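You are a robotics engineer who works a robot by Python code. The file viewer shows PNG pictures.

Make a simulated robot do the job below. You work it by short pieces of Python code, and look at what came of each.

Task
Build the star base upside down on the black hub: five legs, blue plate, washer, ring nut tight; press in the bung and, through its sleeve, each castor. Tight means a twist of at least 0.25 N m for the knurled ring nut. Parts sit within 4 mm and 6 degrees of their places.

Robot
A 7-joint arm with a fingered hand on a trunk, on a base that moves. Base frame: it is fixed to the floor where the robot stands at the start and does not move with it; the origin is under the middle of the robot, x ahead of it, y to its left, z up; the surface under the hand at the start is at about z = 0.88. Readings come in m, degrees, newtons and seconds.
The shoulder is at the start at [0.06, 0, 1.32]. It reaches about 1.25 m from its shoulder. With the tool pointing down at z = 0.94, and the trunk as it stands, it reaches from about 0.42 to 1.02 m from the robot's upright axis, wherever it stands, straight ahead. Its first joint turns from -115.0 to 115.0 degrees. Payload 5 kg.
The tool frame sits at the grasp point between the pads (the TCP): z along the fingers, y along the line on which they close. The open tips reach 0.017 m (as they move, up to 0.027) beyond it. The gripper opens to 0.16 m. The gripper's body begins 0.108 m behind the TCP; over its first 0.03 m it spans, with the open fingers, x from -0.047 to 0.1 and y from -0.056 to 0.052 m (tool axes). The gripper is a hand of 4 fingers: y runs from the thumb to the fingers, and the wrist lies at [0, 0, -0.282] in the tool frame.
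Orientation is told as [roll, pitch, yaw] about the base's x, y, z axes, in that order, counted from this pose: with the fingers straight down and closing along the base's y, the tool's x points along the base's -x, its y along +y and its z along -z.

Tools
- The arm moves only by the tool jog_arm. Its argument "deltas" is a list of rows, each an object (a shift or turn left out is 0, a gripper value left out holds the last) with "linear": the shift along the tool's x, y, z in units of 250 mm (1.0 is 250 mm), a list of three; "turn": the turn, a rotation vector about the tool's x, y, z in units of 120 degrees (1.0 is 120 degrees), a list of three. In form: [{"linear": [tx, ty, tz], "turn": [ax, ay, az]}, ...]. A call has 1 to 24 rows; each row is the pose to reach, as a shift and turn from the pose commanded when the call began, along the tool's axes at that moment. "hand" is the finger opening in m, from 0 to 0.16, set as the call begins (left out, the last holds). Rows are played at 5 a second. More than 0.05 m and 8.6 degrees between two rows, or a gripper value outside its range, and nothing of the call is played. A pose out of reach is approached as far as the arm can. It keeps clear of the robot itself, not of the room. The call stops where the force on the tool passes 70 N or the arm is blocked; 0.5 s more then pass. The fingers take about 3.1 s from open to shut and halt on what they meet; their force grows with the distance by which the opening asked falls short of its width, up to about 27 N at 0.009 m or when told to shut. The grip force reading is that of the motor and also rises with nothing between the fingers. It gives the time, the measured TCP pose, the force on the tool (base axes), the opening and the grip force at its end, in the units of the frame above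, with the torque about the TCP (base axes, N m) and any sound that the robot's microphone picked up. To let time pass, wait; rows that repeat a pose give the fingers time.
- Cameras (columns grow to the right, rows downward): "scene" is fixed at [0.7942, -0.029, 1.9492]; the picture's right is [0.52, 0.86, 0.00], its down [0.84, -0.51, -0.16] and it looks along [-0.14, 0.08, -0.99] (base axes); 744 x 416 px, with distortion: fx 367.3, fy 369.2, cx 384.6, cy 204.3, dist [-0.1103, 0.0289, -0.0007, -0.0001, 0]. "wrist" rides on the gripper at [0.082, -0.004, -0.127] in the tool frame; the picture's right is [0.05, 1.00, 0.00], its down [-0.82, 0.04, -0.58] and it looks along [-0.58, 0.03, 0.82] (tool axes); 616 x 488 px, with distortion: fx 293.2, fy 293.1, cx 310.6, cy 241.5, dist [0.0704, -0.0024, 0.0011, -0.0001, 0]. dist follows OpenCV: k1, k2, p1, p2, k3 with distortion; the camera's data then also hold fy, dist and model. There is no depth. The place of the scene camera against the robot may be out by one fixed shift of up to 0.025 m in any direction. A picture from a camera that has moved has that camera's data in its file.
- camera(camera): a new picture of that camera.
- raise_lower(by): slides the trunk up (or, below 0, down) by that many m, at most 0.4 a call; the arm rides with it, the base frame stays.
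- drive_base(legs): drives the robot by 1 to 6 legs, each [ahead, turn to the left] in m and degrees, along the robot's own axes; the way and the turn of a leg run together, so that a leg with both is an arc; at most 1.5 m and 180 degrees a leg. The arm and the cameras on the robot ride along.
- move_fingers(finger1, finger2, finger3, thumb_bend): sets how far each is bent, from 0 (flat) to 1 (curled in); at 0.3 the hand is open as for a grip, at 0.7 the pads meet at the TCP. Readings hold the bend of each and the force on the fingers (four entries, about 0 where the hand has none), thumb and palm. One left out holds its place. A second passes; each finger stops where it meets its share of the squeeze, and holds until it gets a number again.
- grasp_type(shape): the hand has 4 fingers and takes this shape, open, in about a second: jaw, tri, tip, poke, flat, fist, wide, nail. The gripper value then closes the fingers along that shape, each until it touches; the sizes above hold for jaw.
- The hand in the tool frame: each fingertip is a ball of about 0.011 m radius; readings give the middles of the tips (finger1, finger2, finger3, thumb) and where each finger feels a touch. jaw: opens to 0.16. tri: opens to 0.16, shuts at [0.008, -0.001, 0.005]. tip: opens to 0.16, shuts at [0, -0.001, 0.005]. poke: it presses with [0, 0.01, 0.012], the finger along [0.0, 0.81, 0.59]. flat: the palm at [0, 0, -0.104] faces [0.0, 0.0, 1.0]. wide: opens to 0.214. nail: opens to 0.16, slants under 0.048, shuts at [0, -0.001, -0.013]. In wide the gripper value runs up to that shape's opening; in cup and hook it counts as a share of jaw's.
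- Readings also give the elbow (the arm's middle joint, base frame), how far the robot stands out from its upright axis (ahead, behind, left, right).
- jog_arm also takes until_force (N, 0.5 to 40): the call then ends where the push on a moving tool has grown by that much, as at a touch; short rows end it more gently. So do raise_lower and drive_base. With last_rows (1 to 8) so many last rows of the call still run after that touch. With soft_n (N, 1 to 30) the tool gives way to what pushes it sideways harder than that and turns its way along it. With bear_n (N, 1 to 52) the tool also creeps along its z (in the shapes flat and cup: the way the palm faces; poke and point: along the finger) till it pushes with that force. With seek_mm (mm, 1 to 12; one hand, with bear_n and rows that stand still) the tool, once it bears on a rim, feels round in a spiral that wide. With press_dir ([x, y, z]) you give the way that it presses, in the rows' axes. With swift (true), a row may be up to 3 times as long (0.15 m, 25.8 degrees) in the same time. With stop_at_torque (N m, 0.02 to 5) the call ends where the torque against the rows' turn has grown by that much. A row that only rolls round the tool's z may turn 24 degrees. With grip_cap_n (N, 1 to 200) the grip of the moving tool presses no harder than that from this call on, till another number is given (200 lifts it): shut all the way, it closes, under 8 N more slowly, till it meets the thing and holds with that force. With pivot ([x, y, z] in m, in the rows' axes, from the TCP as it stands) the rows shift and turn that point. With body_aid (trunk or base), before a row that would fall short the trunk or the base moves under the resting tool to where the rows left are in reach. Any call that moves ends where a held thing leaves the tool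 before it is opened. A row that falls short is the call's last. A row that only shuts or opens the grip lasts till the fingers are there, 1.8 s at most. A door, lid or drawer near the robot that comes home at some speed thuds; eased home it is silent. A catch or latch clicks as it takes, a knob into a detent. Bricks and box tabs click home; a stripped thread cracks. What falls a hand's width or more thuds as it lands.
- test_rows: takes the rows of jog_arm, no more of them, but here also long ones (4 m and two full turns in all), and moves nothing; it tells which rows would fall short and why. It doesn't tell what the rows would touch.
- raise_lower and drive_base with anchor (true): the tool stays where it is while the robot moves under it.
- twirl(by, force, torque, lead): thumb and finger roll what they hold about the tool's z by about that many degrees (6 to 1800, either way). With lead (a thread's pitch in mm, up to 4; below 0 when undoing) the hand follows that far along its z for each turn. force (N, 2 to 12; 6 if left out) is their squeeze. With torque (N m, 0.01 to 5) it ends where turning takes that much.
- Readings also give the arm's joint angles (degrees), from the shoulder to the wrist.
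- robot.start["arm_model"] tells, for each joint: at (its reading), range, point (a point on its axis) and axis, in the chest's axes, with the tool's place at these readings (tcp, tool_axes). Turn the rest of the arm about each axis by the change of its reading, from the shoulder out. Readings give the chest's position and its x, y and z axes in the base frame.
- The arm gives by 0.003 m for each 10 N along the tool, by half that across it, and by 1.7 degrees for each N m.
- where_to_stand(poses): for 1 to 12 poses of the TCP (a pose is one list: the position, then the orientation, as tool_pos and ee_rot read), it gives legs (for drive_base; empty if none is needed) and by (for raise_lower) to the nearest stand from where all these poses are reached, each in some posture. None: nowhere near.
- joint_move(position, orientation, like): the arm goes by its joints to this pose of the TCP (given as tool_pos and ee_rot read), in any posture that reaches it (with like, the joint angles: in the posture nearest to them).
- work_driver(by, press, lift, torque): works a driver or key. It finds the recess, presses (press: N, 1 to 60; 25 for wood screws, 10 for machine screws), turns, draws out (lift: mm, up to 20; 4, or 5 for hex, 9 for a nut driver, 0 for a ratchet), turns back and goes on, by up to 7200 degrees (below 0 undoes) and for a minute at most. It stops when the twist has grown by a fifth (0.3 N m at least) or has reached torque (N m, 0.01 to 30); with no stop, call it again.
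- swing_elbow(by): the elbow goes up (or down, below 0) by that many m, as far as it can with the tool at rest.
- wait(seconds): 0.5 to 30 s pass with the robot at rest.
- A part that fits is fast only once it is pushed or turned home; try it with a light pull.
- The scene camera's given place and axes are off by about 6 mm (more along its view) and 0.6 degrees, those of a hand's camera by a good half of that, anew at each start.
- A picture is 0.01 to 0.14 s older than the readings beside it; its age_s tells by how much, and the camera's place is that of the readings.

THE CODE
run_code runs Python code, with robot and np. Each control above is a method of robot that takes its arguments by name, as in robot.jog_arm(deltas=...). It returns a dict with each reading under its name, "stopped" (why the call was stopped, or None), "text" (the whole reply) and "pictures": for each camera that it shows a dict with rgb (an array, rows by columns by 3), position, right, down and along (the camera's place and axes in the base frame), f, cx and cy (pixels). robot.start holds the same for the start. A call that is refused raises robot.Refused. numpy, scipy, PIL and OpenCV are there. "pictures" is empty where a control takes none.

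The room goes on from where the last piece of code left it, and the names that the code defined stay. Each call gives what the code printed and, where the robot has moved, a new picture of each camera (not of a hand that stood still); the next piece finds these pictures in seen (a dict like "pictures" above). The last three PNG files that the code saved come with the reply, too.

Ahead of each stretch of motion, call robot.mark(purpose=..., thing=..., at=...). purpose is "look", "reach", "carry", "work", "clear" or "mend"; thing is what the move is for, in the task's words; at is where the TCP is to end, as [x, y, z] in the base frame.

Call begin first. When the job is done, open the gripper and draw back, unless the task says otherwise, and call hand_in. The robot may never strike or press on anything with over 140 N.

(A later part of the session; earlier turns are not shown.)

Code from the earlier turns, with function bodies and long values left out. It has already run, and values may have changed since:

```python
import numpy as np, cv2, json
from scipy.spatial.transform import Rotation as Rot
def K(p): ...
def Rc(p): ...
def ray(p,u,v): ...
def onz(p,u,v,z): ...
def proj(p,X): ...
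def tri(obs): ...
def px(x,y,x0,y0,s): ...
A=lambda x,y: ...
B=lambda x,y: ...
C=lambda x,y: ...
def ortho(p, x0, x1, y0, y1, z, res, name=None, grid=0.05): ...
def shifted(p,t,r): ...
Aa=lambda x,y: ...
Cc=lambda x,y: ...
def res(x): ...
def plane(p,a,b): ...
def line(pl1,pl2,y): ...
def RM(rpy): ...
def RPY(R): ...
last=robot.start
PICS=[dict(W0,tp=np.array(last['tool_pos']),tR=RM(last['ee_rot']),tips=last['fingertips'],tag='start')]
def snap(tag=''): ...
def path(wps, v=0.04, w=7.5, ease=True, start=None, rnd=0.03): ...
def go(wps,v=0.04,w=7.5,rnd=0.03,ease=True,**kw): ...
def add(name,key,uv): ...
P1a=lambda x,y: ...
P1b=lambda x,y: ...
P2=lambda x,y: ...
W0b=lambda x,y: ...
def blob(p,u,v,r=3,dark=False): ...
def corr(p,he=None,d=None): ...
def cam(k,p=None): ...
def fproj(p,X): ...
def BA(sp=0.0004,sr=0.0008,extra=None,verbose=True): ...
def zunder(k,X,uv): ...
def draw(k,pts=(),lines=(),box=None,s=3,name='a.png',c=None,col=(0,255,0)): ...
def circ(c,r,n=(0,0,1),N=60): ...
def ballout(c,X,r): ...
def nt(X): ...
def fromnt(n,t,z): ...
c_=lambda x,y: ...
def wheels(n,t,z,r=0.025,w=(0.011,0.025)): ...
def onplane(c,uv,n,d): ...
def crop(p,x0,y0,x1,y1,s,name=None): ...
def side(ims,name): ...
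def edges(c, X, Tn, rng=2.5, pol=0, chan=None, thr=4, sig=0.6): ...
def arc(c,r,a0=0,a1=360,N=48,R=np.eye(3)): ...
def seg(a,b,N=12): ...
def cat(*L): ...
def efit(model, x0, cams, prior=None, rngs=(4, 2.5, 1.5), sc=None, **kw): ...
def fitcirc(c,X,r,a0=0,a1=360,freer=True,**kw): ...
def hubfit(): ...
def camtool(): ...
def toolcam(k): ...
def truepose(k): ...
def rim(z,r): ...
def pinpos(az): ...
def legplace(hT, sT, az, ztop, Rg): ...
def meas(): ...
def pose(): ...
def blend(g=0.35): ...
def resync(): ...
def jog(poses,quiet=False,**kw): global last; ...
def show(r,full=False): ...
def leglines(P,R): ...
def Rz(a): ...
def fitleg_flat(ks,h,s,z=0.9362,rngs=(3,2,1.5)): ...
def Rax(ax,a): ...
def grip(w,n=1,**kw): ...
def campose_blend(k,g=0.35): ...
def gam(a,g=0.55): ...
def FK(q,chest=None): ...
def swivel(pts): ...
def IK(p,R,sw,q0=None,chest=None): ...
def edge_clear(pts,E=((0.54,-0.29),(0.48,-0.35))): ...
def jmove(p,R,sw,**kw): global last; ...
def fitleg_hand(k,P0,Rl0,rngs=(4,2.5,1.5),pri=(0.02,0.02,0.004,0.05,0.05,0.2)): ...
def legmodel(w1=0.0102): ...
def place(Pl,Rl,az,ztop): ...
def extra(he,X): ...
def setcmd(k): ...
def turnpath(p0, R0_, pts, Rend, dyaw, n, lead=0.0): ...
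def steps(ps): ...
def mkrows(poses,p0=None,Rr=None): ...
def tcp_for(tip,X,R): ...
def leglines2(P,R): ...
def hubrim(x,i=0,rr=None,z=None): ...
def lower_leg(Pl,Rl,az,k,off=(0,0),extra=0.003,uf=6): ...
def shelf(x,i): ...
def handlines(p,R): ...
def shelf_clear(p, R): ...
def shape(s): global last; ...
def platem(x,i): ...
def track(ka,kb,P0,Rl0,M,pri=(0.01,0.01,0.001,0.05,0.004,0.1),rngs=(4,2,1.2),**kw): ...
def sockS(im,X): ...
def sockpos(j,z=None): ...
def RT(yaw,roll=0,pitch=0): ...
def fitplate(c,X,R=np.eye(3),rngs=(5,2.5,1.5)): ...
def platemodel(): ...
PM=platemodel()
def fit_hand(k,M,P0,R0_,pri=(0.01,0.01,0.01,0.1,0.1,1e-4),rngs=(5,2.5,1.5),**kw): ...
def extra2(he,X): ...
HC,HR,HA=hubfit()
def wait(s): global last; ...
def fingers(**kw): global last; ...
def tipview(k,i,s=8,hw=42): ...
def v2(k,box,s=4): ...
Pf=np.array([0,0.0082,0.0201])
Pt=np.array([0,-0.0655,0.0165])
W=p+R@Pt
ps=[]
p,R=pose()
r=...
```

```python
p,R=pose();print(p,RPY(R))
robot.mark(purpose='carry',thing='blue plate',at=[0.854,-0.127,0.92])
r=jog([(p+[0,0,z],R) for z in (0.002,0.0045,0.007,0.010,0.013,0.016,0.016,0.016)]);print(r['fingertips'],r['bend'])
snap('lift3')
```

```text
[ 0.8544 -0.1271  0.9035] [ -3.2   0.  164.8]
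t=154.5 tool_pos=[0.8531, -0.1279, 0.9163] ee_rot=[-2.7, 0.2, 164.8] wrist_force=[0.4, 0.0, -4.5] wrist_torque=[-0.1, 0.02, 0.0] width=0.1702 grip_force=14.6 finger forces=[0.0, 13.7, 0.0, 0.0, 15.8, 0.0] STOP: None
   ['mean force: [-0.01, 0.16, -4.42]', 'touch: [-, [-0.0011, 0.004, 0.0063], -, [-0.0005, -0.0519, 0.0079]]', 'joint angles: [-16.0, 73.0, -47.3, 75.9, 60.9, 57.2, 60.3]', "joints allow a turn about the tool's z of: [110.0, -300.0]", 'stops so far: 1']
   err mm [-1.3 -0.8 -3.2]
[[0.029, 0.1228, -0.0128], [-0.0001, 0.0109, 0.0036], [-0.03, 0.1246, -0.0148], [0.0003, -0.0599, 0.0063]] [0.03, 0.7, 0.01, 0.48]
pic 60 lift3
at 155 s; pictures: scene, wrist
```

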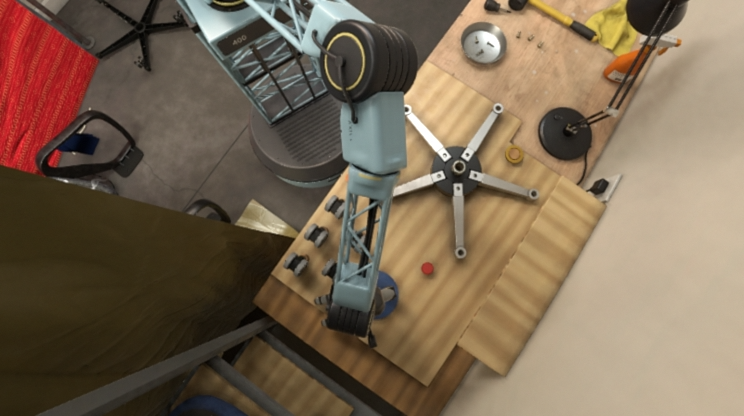

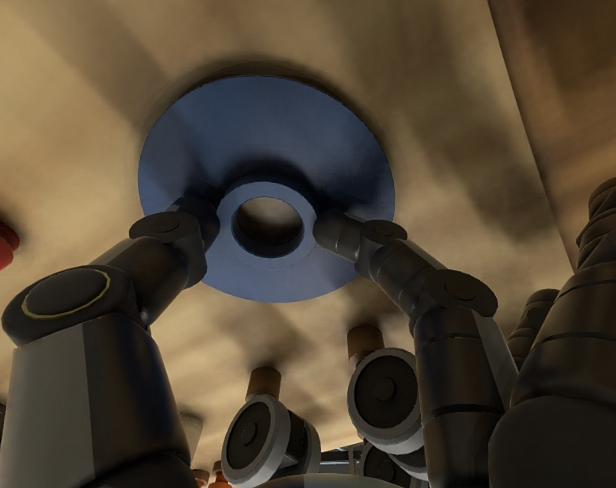

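```python
print(PM[0].shape, PM[0].min(0),PM[0].max(0))
p,R=truepose(60);P0=np.array([0,-0.0245,0.006]);R0_=R.T@np.eye(3)
Pa,Ra=fit_hand(60,PM,P0,R0_,pri=(0.01,0.01,0.01,0.1,0.1,1e-4));Pa,Ra=fit_hand(60,PM,Pa,Ra,rngs=(2,1.5))
print('world',p+R@Pa,(R@Ra)[:,2])
r=wait(0.7);snap('lift3b')
Pb,Rb=track(60,61,Pa,Ra,PM,pri=(0.01,0.01,0.01,0.05,0.05,1e-4))
draw(61,lines=[Pb+a@Rb.T for a in (arc([0,0,0],0.0265)[0],arc([0,0,0],0.019)[0],arc([0,0,-0.012],0.0675)[0])],box=(110,50,430,330),s=4,c=toolcam(61));
```

```text
(144, 3) [-0.0675 -0.0675 -0.012 ] [0.0675 0.0675 0.    ]
inhand [ -1.9 -21.7   5.2] d [-1.9  2.8 -0.8] [ 2.09 -0.96 -0.  ] 0.21 [113]
inhand [ -1.9 -21.7   5.2] d [ 0.  0. -0.] [-0.   -0.02  0.  ] 0.14 [113]
world [ 0.8554 -0.1058  0.9126] [-0.0169 -0.0364  0.9994]
t=155.2 tool_pos=[0.8532, -0.1277, 0.9162] ee_rot=[-2.8, 0.2, 164.8] wrist_force=[-0.7, -0.8, -5.4] wrist_torque=[-0.14, 0.03, 0.01] width=0.1704 grip_force=14.9 finger forces=[0.0, 13.6, 0.0, 0.0, 15.7, 0.0] STOP: None
   ['mean force: [0.29, 0.01, -4.6]', 'touch: [-, [-0.0009, 0.0039, 0.0066], -, [-0.0008, -0.0522, 0.0078]]', 'joint angles: [-16.0, 73.1, -47.3, 75.9, 60.9, 57.2, 60.3]', 'stops so far: 1']
   tips [[0.029, 0.1228, -0.0128], [-0.0001, 0.0109, 0.0036], [-0.03, 0.1246, -0.0148], [0.0003, -0.0599, 0.0063]]
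pic 61 lift3b
track [-0.  0.  0.] [ 0.02 -0.05  0.  ] 0.07588738447188512 [116]
at 155 s; pictures: scene, wrist, a.png
```

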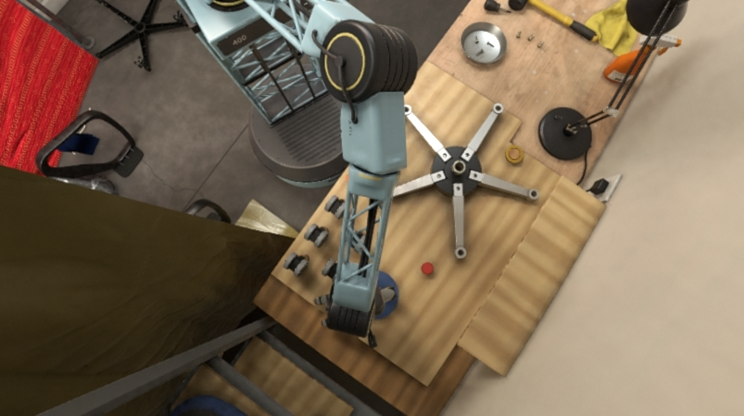

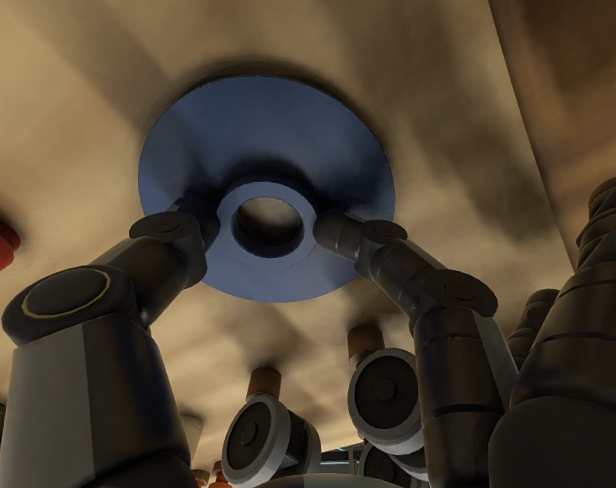

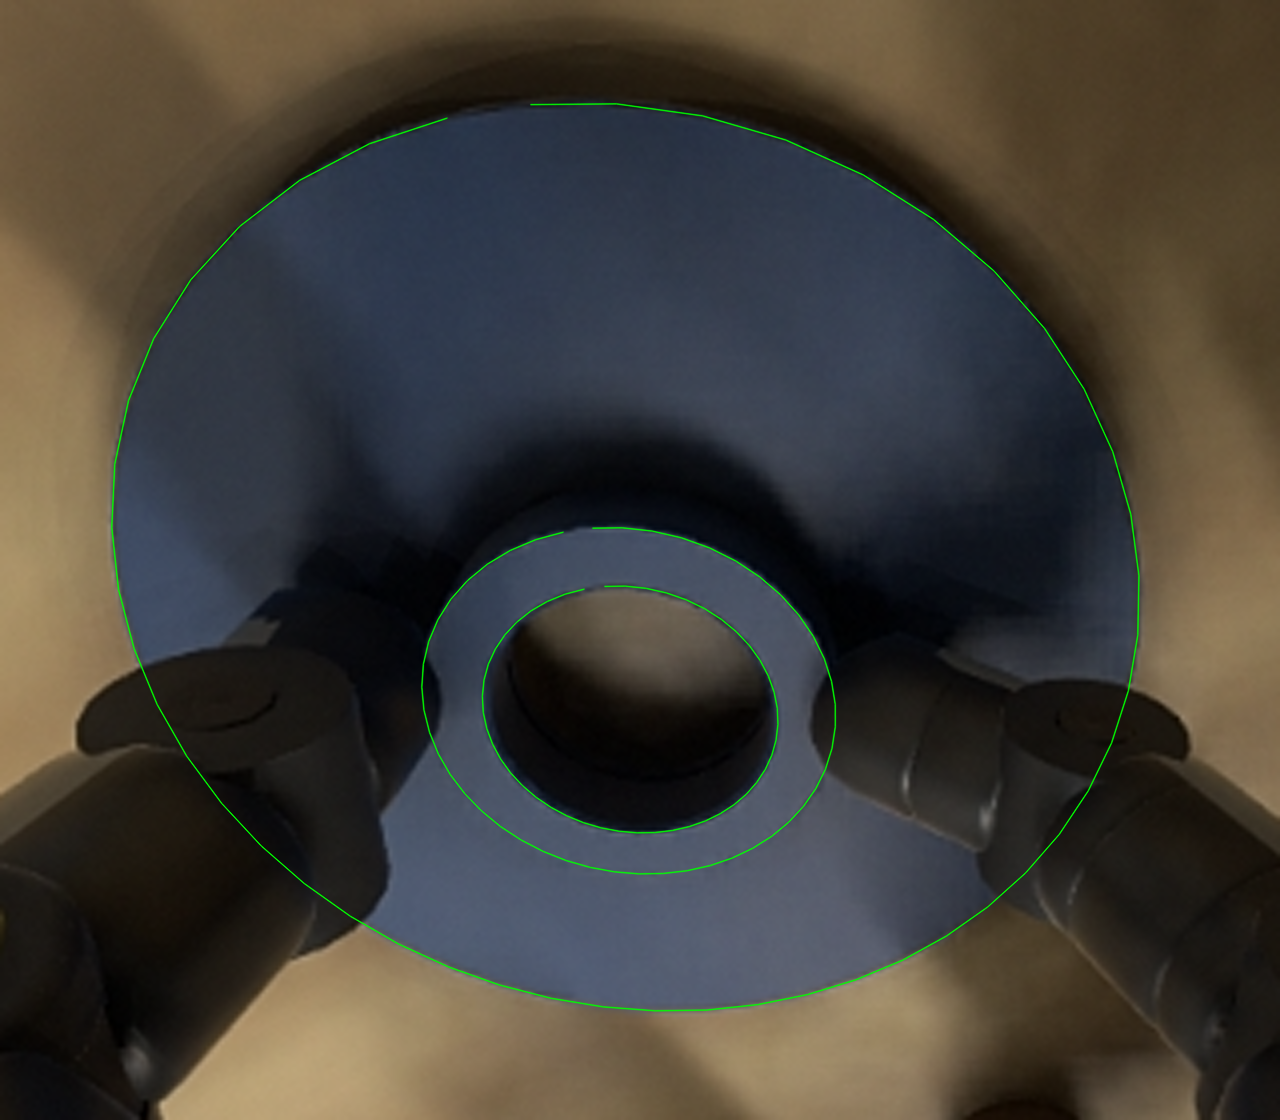

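```python
def sstep(n):
    s=np.arange(1,n+1)/n; return s-np.sin(2*np.pi*s)/(2*np.pi)*0.85
def level(Rw):
    a=np.cross(Rw[:,2],[0,0,1.]);return Rot.from_rotvec(a/np.linalg.norm(a)*np.arcsin(np.linalg.norm(a))).as_matrix()
setcmd(61);p,R=pose();W0=p+R@Pb;Lv=Rot.from_matrix(level(R@Rb)).as_rotvec()
W1=np.array([HC[0],HC[1],0.9678+0.015+0.010])
n=20;s=sstep(n);ps=[]
for i,a in enumerate(s):
    u=min(1,(i+1)/12);zz=u-np.sin(2*np.pi*u)/(2*np.pi)*0.6
    W=W0+(W1-W0)*a;W[2]=W0[2]+(W1[2]-W0[2])*zz
    Rn=Rz(35*a)@Rot.from_rotvec(Lv*a).as_matrix()@R;ps.append((W-Rn@Pb,Rn));
    print(np.round(W,3),round(np.linalg.norm(W[:2]-HC[:2]),3),round(np.linalg.norm(W[:2]-[0.8726,0.0585]),3))
print(steps(ps),RPY(ps[-1][1]))
print(robot.test_rows(deltas=mkrows(ps))['text'])
```

```text
[ 0.854 -0.102  0.915] 0.415 0.162
[ 0.852 -0.098  0.919] 0.41 0.158
[ 0.849 -0.09   0.925] 0.402 0.151
[ 0.843 -0.078  0.933] 0.389 0.14
[ 0.836 -0.062  0.942] 0.371 0.126
[ 0.826 -0.04   0.953] 0.347 0.109
[ 0.814 -0.014  0.963] 0.318 0.093
[0.8   0.017 0.973] 0.284 0.084
[0.785 0.05  0.98 ] 0.248 0.088
[0.769 0.085 0.986] 0.209 0.107
[0.753 0.12  0.99 ] 0.171 0.134
[0.738 0.154 0.993] 0.134 0.165
[0.725 0.184 0.993] 0.101 0.194
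[0.713 0.211 0.993] 0.072 0.221
[0.703 0.232 0.993] 0.048 0.243
[0.695 0.249 0.993] 0.03 0.26
[0.69  0.26  0.993] 0.017 0.272
[0.687 0.268 0.993] 0.009 0.28
[0.684 0.273 0.993] 0.003 0.285
[0.683 0.276 0.993] 0.0 0.288
(np.float64(0.038498173799471874), np.float64(3.2204783207599044)) [  -0.3531   -0.276  -160.1722]
every row is in reach
fingertips at the last pose, as now bent (base frame): [[0.764, 0.15, 1.012], [0.698, 0.245, 0.997], [0.708, 0.128, 1.015], [0.674, 0.311, 0.995]]
at 155 s; pictures: scene, wrist
```

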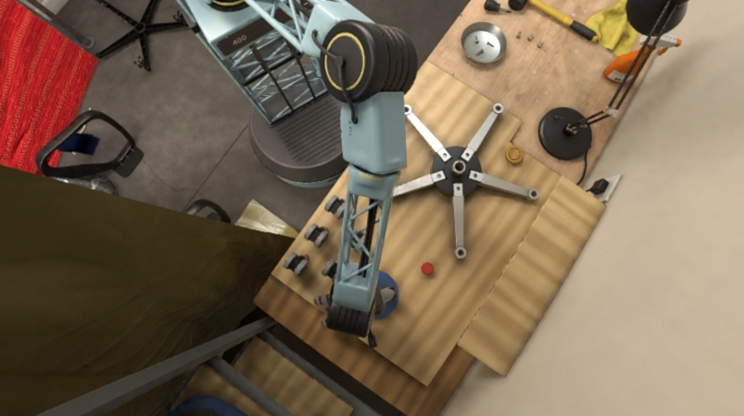

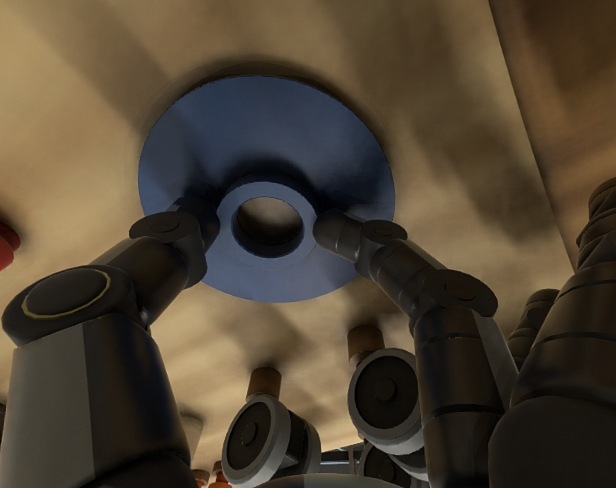

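```python
ps=[(q+[0,0,0.005*np.exp(-((i-13)/3.5)**2)-0.002*(i/19)**4],Rn) for i,(q,Rn) in enumerate(ps)]
robot.mark(purpose='carry',thing='blue plate',at=[float(a) for a in ps[-1][0]])
r=jog(ps);print(r['fingertips'])
snap('plate over tube');k=len(PICS)-1
Pc,Rc_=fit_hand(k,PM,Pb,Rb);p,R=truepose(k);print('world',p+R@Pc,(R@Rc_)[:,2])
draw(k,lines=[arc([HC[0],HC[1],0.9678],0.0172)[0],arc([HC[0],HC[1],0.9678],0.0127)[0]],box=(190,150,360,290),s=8,c=dict(cam(k),rgb=gam(PICS[k]['rgb']) if 0 else (255*(PICS[k]['rgb']/255.)**0.6).astype(np.uint8)));
```

```text
t=157.8 tool_pos=[0.7834, 0.0388, 0.9899] ee_rot=[-2.1, -0.1, -179.5] wrist_force=[0.5, -2.4, -0.9] wrist_torque=[0.17, 0.07, 0.02] width=0.1514 grip_force=0.1 finger forces=[0.1, 0.1, 0.1, 0.0, 0.1, 0.0] STOP: stopped in row 11: the held thing left the tool; the commanded pose is now the measured one
   ['joint angles: [-34.1, 61.3, -48.2, 93.0, 57.4, 53.6, 52.6]', "joints allow a turn about the tool's z of: [130.0, -310.0]", 'stops so far: 1', 'stopped in row 11: the held thing left the tool; the commanded pose is now the measured one']
   err mm [  91.2 -217.3   -6.3]
[[0.029, 0.1228, -0.0128], [-0.0002, -0.0029, -0.0031], [-0.03, 0.1246, -0.0148], [0.0002, -0.0401, 0.0051]]
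pic 62 plate over tube
inhand [ -2.1 -21.7   5.1] d [-0.3 -0.1 -0.1] [ 1.14  2.8  -0.  ] 0.36 [26]
world [0.7795 0.062  0.9858] [ 0.0516 -0.0347  0.9981]
at 158 s; pictures: scene, wrist, a.png
```

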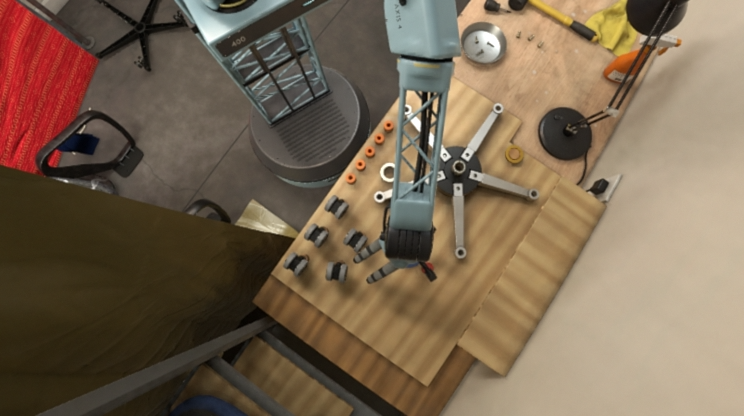

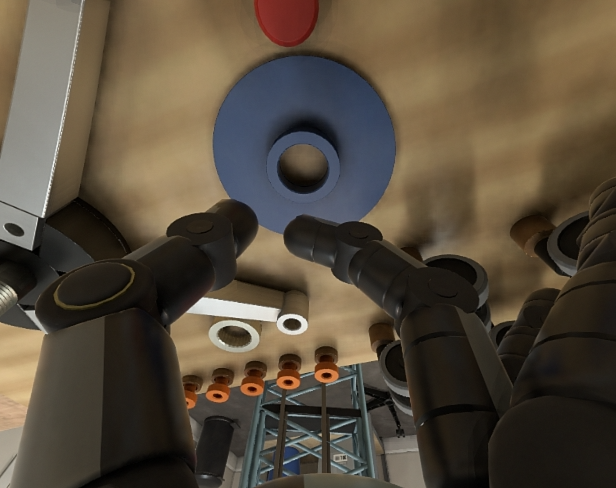

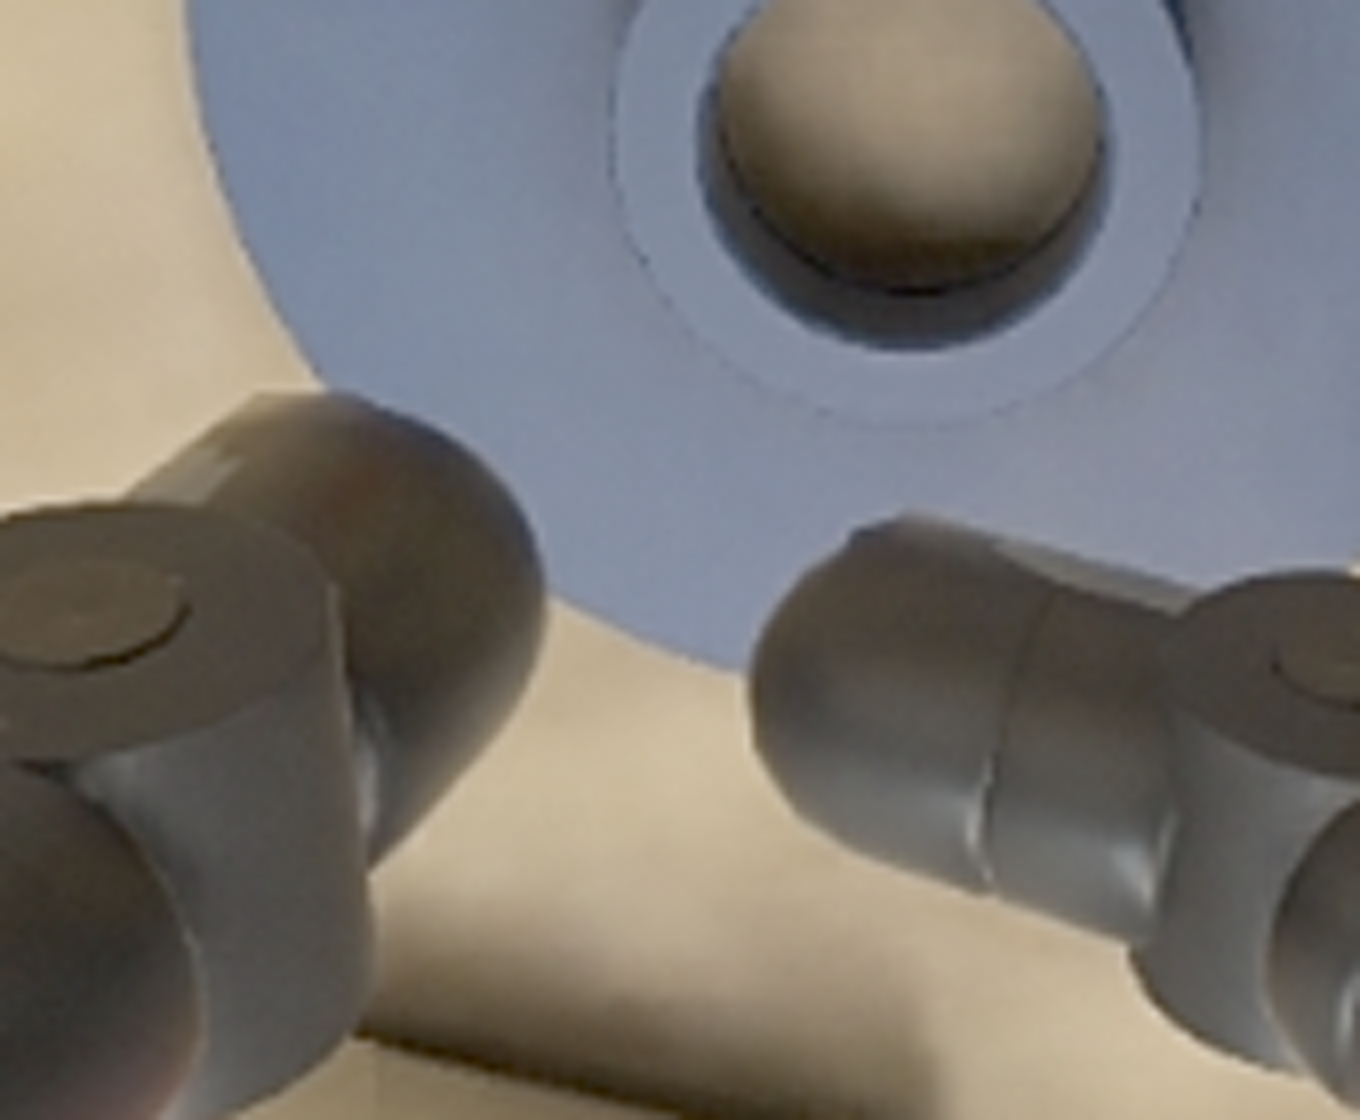

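```python
c=cam(62);X=onz(c,303,165,0.9078);X,e,n=fitplate(c,X);print('plate',X,e,n,nt(X));PL=X
B=onz(c,286.5,12,0.915);print('bung approx',B)
Bf=fitcirc(c,np.array([0.8726,0.0585,0.915]),0.016,rngs=(6,3,1.5));print(Bf)
p,R=truepose(62);print(p,RPY(R),R.T@(X-p))
draw(62,lines=[arc(X,0.0265)[0],arc(X-[0,0,0.012],0.0675)[0],arc([0.8726,0.0585,0.915],0.016)[0]],box=(180,0,420,250),s=4,name='a.png')
crop((255*(PICS[62]['rgb']/255.)**0.7).astype(np.uint8),170,270,410,420,6,'b.png');
c=toolcam(62);c['position']=np.array([0.0818,-0.005,-0.1231])
for uv,x,i in(((191,226),0.0135,3),((358,233.5),0.011,1)):
    d=ray(c,*uv);P=c['position']+d*(x-c['position'][0])/d[0];T=np.array(PICS[62]['tips'][i]);v=(T-P)[1:];print(T,np.linalg.norm(v),np.degrees(np.arctan2(abs(v[0]),v[1])))
print(last['bend'])
```

```text
plate [0.7824 0.0479 0.9078] 0.25508918356043186 [129] [ 0.7366 -0.2681  0.9078]
bung approx [0.869  0.0593 0.915 ]
(array([0.8713, 0.0596, 0.915 ]), np.float64(0.016675100795564855), 0.11999851409549511, [26])
[0.7818 0.0401 0.9902] [  -2.0008   -0.2157 -179.5651] [ 0.0009 -0.0049  0.0826]
[ 0.0002 -0.0401  0.0051] 0.025862739217762474 25.37794055221813
[-0.0002 -0.0029 -0.0031] 0.02567490638646134 62.125125174028646
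[0.03, 0.76, 0.01, 0.57]
at 158 s; pictures: a.png, b.png
```

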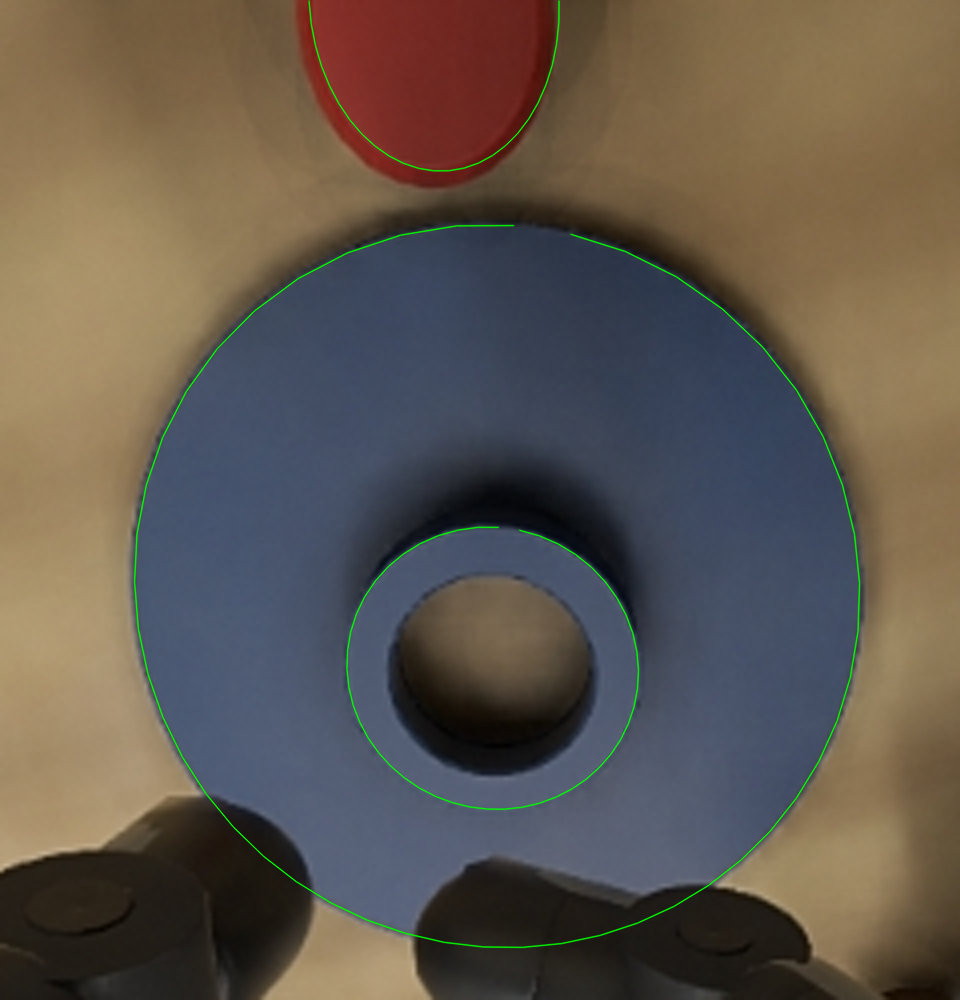

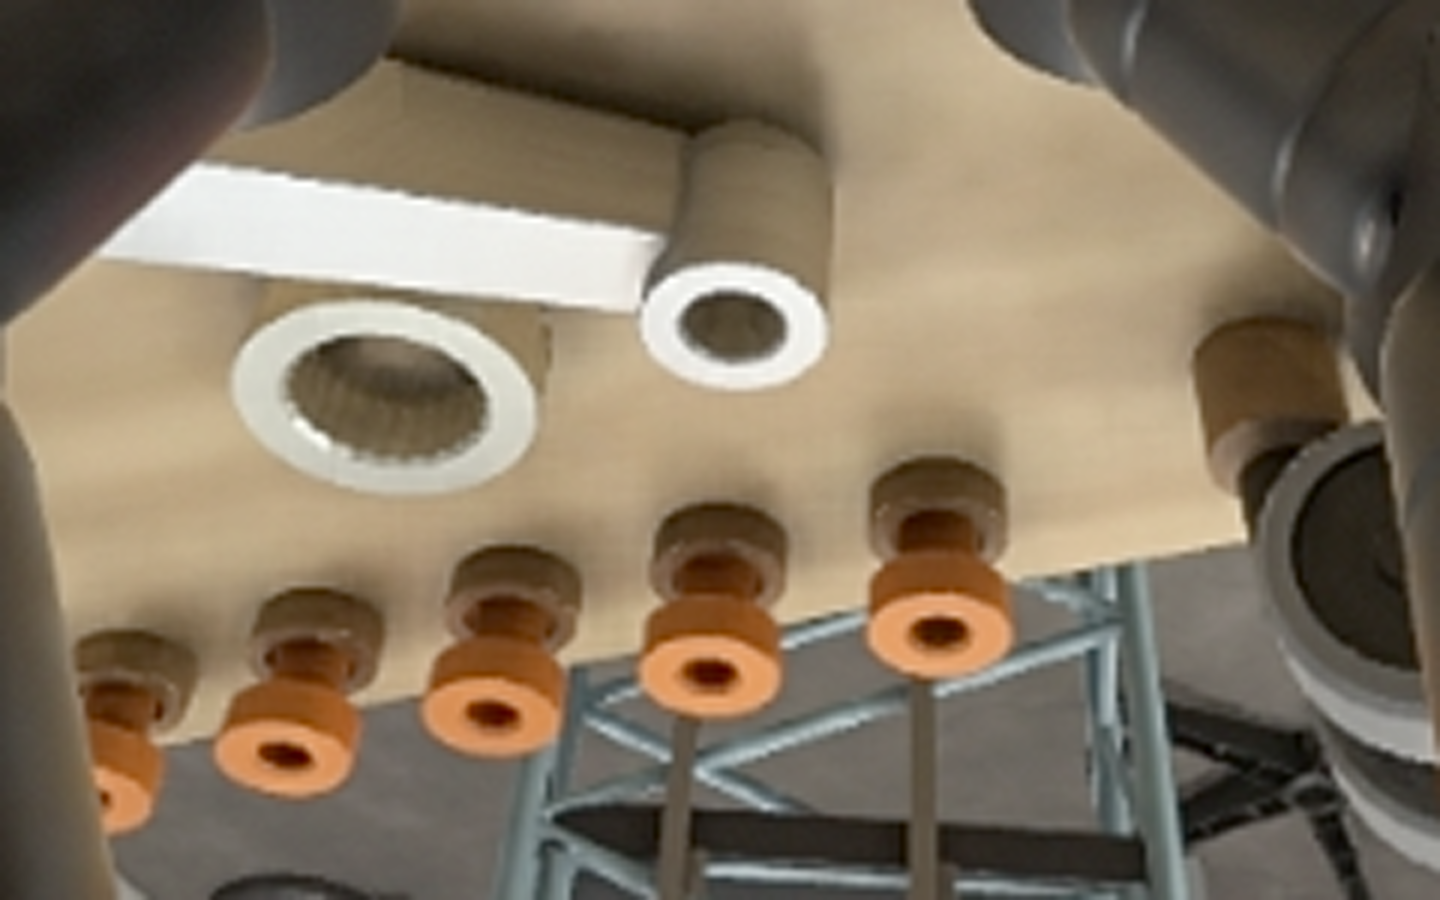

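```python
setcmd(62);Rp=RT(200,1.2)
pe=PL-Rp@np.array([0,-0.0505,0]);pe[2]=0.8925+0.0195+0.016
robot.mark(purpose='mend',thing='blue plate',at=[float(a) for a in pe-[0,0,0.016]])
r=fingers(finger1=0.64,finger2=0.62,finger3=0.64,thumb_bend=0.29)
p,R=pose();print(pe)
ps=path([(np.array([pe[0],pe[1],0.965]),Rp),(pe+[0,0,0.012],Rp)],v=0.015,w=4);print(len(ps))
r=jog(ps);print(r['fingertips'],r['bend'])
snap('over plate nail');k=len(PICS)-1
X,e,n=fitplate(cam(k),PL);p,R=truepose(k);print(X,e,n,p,R.T@(X-p))
```

```text
t=159.1 tool_pos=[0.7824, 0.0428, 0.9918] ee_rot=[-1.8, 0.1, -179.5] wrist_force=[0.9, -0.2, 0.2] wrist_torque=[0.0, -0.01, -0.03] width=0.1299 grip_force=0.0 finger forces=[0.0, 0.1, 0.1, 0.0, 0.0, 0.0] STOP: None
   ['mean force: [-0.06, -0.1, -0.16]', 'joint angles: [-34.1, 61.3, -48.2, 93.0, 57.5, 53.6, 52.6]', 'stops so far: 1']
   tips [[0.0298, 0.075, 0.0108], [-0.0005, 0.0272, 0.0063], [-0.0294, 0.0798, 0.0117], [0.0004, -0.0664, 0.0079]] [0.37, 0.62, 0.34, 0.39]
[0.7997 0.0004 0.928 ]
8
t=161.2 tool_pos=[0.7998, 0.0039, 0.9415] ee_rot=[-1.5, 0.4, -160.0] wrist_force=[0.9, 0.0, -0.1] wrist_torque=[0.03, 0.0, -0.02] width=0.1096 grip_force=0.0 finger forces=[0.0, 0.1, 0.1, 0.1, 0.1, 0.0] STOP: None
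   ['joint angles: [-27.4, 64.8, -43.1, 88.8, 55.9, 50.4, 32.4]', "joints allow a turn about the tool's z of: [140.0, -280.0]", 'stops so far: 1']
   err mm [0.1 3.5 1.5]
[[0.031, 0.0219, 0.0064], [-0.0005, 0.0272, 0.0063], [-0.0299, 0.0288, 0.0093], [-0.0002, -0.0988, 0.0011]] [0.64, 0.62, 0.6, 0.31]
pic 63 over plate nail
[0.7834 0.0469 0.9078] 0.3989269613023178 [128] [0.7981 0.0041 0.9414] [ 0.0007 -0.0443  0.0347]
at 161 s; pictures: scene, wrist
```

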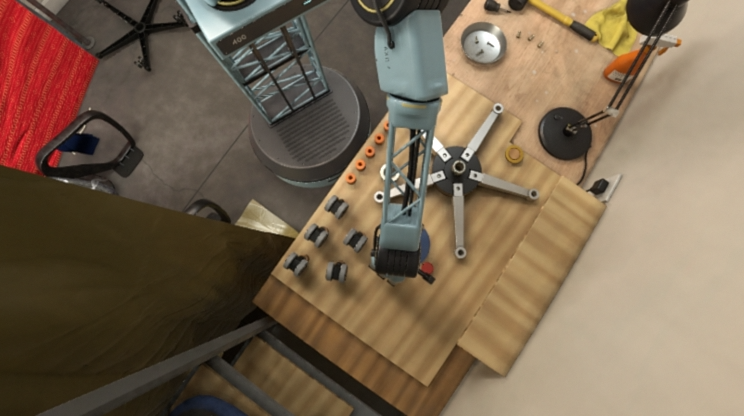

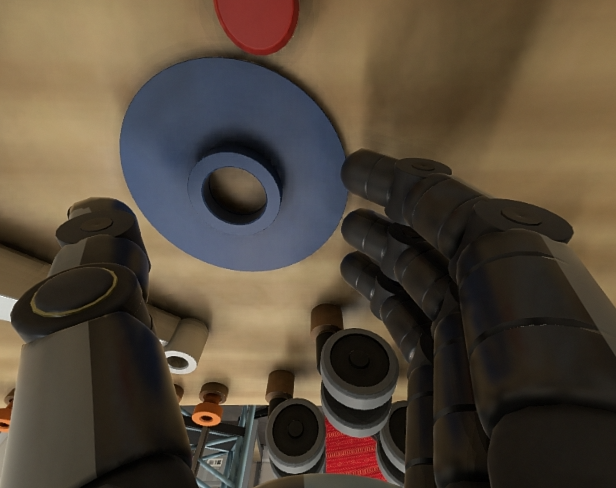

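```python
PL=X;setcmd(63);Rp=RT(200,0.3)
pe=PL-Rp@np.array([0,-0.0505,0]);pe[2]=0.8925+0.0195
r=jog([(pe+[0,0,z],Rp) for z in (0.021,0.011,0.004,0.001,-0.0015,-0.0035,-0.0035,-0.0035)]);print(r['fingertips'],r['bend'])
snap('nails down');k=len(PICS)-1
Pq,Rq=fit_hand(k,PM,np.array([0,-0.0505,0.005]),Rp.T)
```

```text
t=163.3 tool_pos=[0.803, -0.0013, 0.9108] ee_rot=[0.1, 0.1, -160.1] wrist_force=[0.2, 0.1, 4.0] wrist_torque=[-0.07, -0.01, -0.03] width=0.1097 grip_force=2.6 finger forces=[0.0, 2.7, 1.5, 0.0, 0.0, 0.1] STOP: None
   ['mean force: [-0.22, -0.07, 3.51]', 'touch: [-, [-0.001, 0.0258, 0.0188], [-0.0306, 0.0208, 0.0198], -]', 'joint angles: [-27.0, 67.4, -42.1, 87.6, 56.3, 47.9, 32.8]', "joints allow a turn about the tool's z of: [140.0, -280.0]", 'stops so far: 1']
   err mm [ 2.3 -0.7  2.3]
[[0.031, 0.0219, 0.0064], [-0.0003, 0.0268, 0.0076], [-0.0294, 0.0225, 0.0068], [-0.0002, -0.0988, 0.0011]] [0.64, 0.62, 0.64, 0.31]
pic 64 nails down
inhand [ -0.2 -49.8   1.8] d [-0.2  0.7 -3.2] [ 0.52  0.22 -0.  ] 0.19 [125]
at 163 s; pictures: scene, wrist
```

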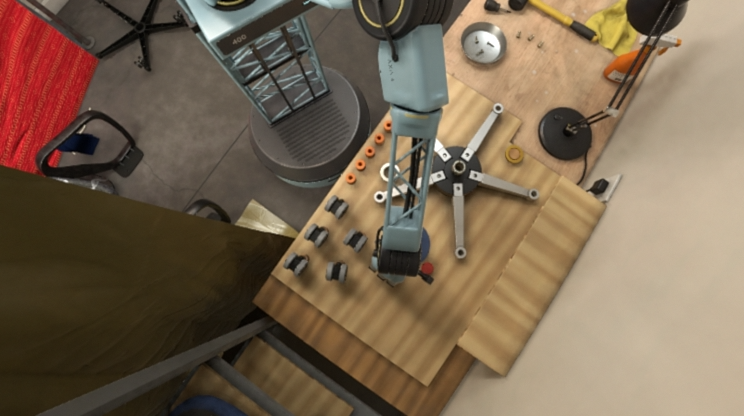

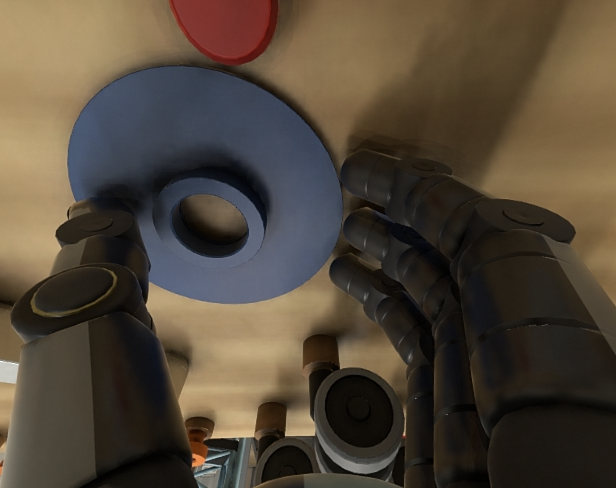

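```python
p,R=pose()
r=jog([(p+[0,0,-0.0015],R),(p+[0,0,-0.003],R)]);print(r['fingertips'],r['bend'])
if not r['stopped']:
    r=fingers(finger1=0.76,finger2=0.75,finger3=0.76,thumb_bend=0.7)
    r=wait(1.0);print(r['bend'])
    snap('nails closed');k=len(PICS)-1
    Pq,Rq=fit_hand(k,PM,Pq,Rq)
    crop((255*(PICS[k]['rgb']/255.)**0.6).astype(np.uint8),260,120,460,320,6,'a.png');
```

```text
t=164.2 tool_pos=[0.8019, -0.0003, 0.91] ee_rot=[0.2, 0.2, -160.2] wrist_force=[-2.2, 0.4, 9.2] wrist_torque=[-0.19, -0.1, -0.06] width=0.1107 grip_force=5.5 finger forces=[4.8, 2.2, 2.6, 0.0, 0.0, 0.0] STOP: None
   ['touch: [[0.029, 0.0205, 0.0176], [-0.0016, 0.0239, 0.0185], [-0.032, 0.0202, 0.0175], -]', 'joint angles: [-26.9, 67.5, -42.1, 87.6, 56.4, 47.7, 32.8]', "joints allow a turn about the tool's z of: [140.0, -280.0]", 'stops so far: 1']
   err mm [-1.1  1.   2.2]
[[0.031, 0.0219, 0.0064], [-0.0003, 0.0255, 0.0064], [-0.0304, 0.022, 0.0064], [-0.0003, -0.1002, 0.0003]] [0.64, 0.63, 0.65, 0.3]
t=165.1 tool_pos=[0.803, 0.0021, 0.9117] ee_rot=[-1.1, 0.2, -160.0] wrist_force=[-1.9, 3.6, 12.5] wrist_torque=[0.57, 0.24, 0.01] width=0.0905 grip_force=21.8 finger forces=[4.6, 10.1, 5.7, 0.0, 23.6, 0.0] STOP: None
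   ['mean force: [-2.19, 2.41, 11.37]', 'touch: [[0.0243, 0.0122, 0.0155], [0.001, 0.0196, 0.0163], [-0.0247, 0.0158, 0.016], [-0.0008, -0.0772, 0.0092]]', 'joint angles: [-26.2, 67.2, -41.5, 87.3, 56.6, 48.7, 32.2]', 'stops so far: 1']
   tips [[0.0303, 0.016, 0.0037], [0.0003, 0.0229, 0.005], [-0.0295, 0.0173, 0.0051], [0.0004, -0.0851, 0.0072]] [0.68, 0.64, 0.67, 0.33]
t=166.1 tool_pos=[0.803, 0.0021, 0.9118] ee_rot=[-1.1, 0.3, -160.0] wrist_force=[-2.2, 4.3, 11.9] wrist_torque=[0.53, 0.24, -0.05] width=0.0905 grip_force=22.3 finger forces=[4.5, 10.5, 5.5, 0.1, 23.6, 0.0] STOP: None
   ['mean force: [-2.33, 4.16, 12.44]', 'touch: [[0.0246, 0.013, 0.0158], [0.0008, 0.0205, 0.0162], [-0.0244, 0.0155, 0.0165], [-0.0012, -0.078, 0.0094]]', 'joint angles: [-26.2, 67.2, -41.5, 87.3, 56.6, 48.7, 32.2]', 'stops so far: 1']
   tips [[0.0303, 0.016, 0.0037], [0.0003, 0.0229, 0.005], [-0.0295, 0.0173, 0.0051], [0.0004, -0.0851, 0.0072]]
[0.68, 0.64, 0.67, 0.33]
pic 65 nails closed
inhand [ -0.9 -47.    3.3] d [-0.7  2.9  1.4] [-1.22 -0.27 -0.  ] 0.22 [112]
at 166 s; pictures: scene, wrist, a.png
```

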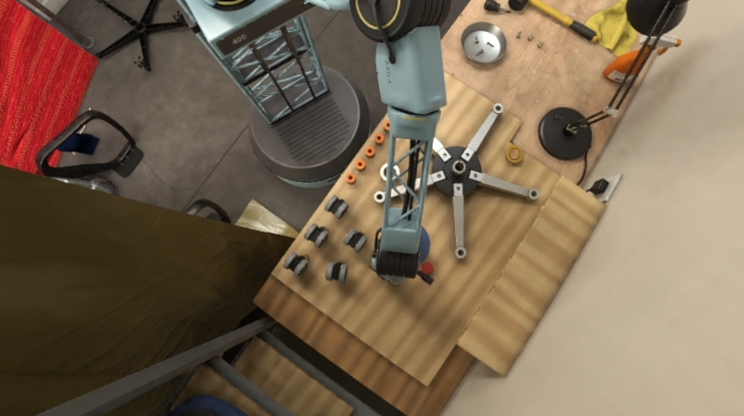

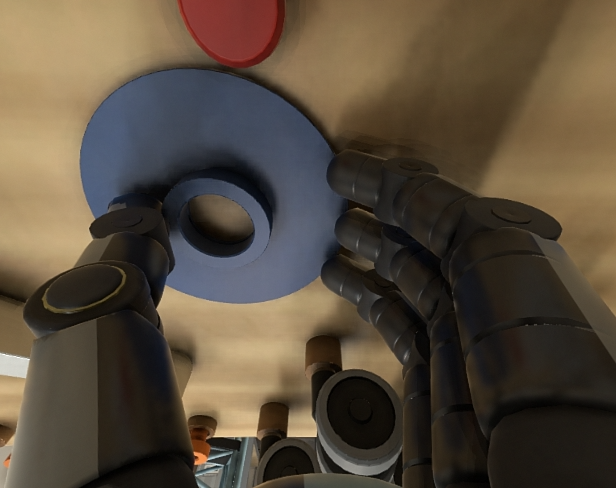

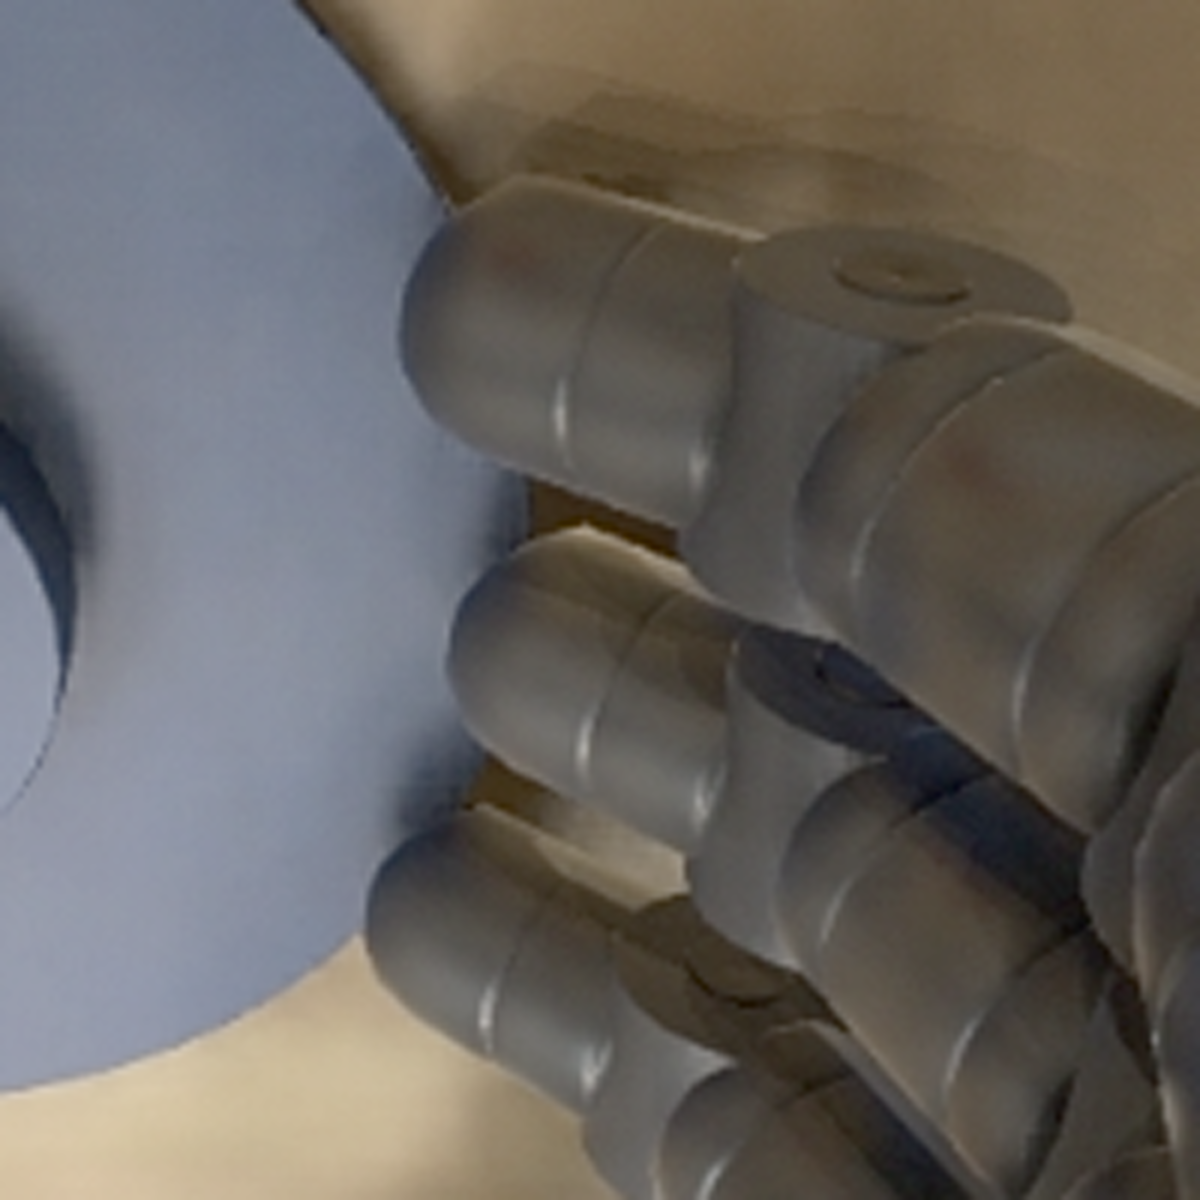

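```python
p,R=pose();Pt=np.array([0,-0.085,0.018]);W=p+R@Pt
Rn=R@Rax([1,0,0],1.3);pn=W-Rn@Pt+[0,0,-0.0005]
r=jog([(pn,Rn)]*2);print(r['fingertips'],r['bend'])
if not r['stopped']:
    p,R=pose()
    robot.mark(purpose='carry',thing='blue plate',at=[float(a) for a in p+[0,0,0.018]])
    r=jog([(p+[0,0,z],R) for z in (0.003,0.006,0.009,0.012,0.015,0.018,0.018,0.018)]);print(r['fingertips'],r['bend'])
    snap('nails lifted');k=len(PICS)-1
    Pq,Rq=fit_hand(k,PM,Pq,Rq);p,R=truepose(k);print('world',p+R@Pq,(R@Rq)[:,2])
    crop((255*(PICS[k]['rgb']/255.)**0.6).astype(np.uint8),260,120,460,320,6,'a.png');
```

```text
t=166.7 tool_pos=[0.8034, 0.0011, 0.9107] ee_rot=[-1.6, 0.4, -159.9] wrist_force=[-3.0, 5.6, 17.4] wrist_torque=[-0.04, 0.05, -0.1] width=0.0905 grip_force=25.6 finger forces=[4.4, 15.9, 6.3, 0.1, 24.7, 0.0] STOP: None
   ['touch: [[0.0244, 0.0129, 0.0164], [0.0012, 0.0202, 0.0165], [-0.024, 0.0148, 0.0158], [-0.0014, -0.0761, 0.006]]', 'joint angles: [-25.8, 67.3, -41.2, 87.0, 56.6, 49.0, 32.0]', "joints allow a turn about the tool's z of: [140.0, -280.0]", 'stops so far: 1']
   err mm [0.3 2.8 5.3]
[[0.0303, 0.016, 0.0037], [0.0003, 0.0229, 0.005], [-0.0295, 0.0173, 0.0051], [0.0004, -0.0851, 0.0072]] [0.68, 0.65, 0.67, 0.33]
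t=168.4 tool_pos=[0.8028, -0.0014, 0.9222] ee_rot=[-1.0, 0.1, -160.0] wrist_force=[0.4, 1.0, -4.8] wrist_torque=[-0.18, -0.1, 0.0] width=0.0888 grip_force=22.3 finger forces=[6.8, 8.2, 8.3, 0.0, 20.5, 0.0] STOP: None
   ['mean force: [-0.08, 0.07, -4.55]', 'touch: [[0.0244, 0.0167, 0.0172], [0.0011, 0.0252, 0.0182], [-0.023, 0.0196, 0.0183], [-0.0023, -0.0701, 0.008]]', 'joint angles: [-26.7, 66.7, -42.7, 87.6, 56.7, 49.6, 32.0]', "joints allow a turn about the tool's z of: [140.0, -280.0]", 'stops so far: 1']
   err mm [-0.3  0.3 -1.2]
[[0.0299, 0.0183, 0.0055], [-0.0002, 0.0257, 0.007], [-0.0299, 0.0209, 0.0062], [-0.0002, -0.0804, 0.0086]] [0.66, 0.62, 0.65, 0.33]
pic 66 nails lifted
inhand [ -1.7 -42.8   6.1] d [-0.8  4.2  2.8] [ 0.95  0.22 -0.  ] 0.21 [74]
world [0.7841 0.0369 0.9172] [ 0.0052 -0.0153  0.9999]
at 168 s; pictures: scene, wrist, a.png
```

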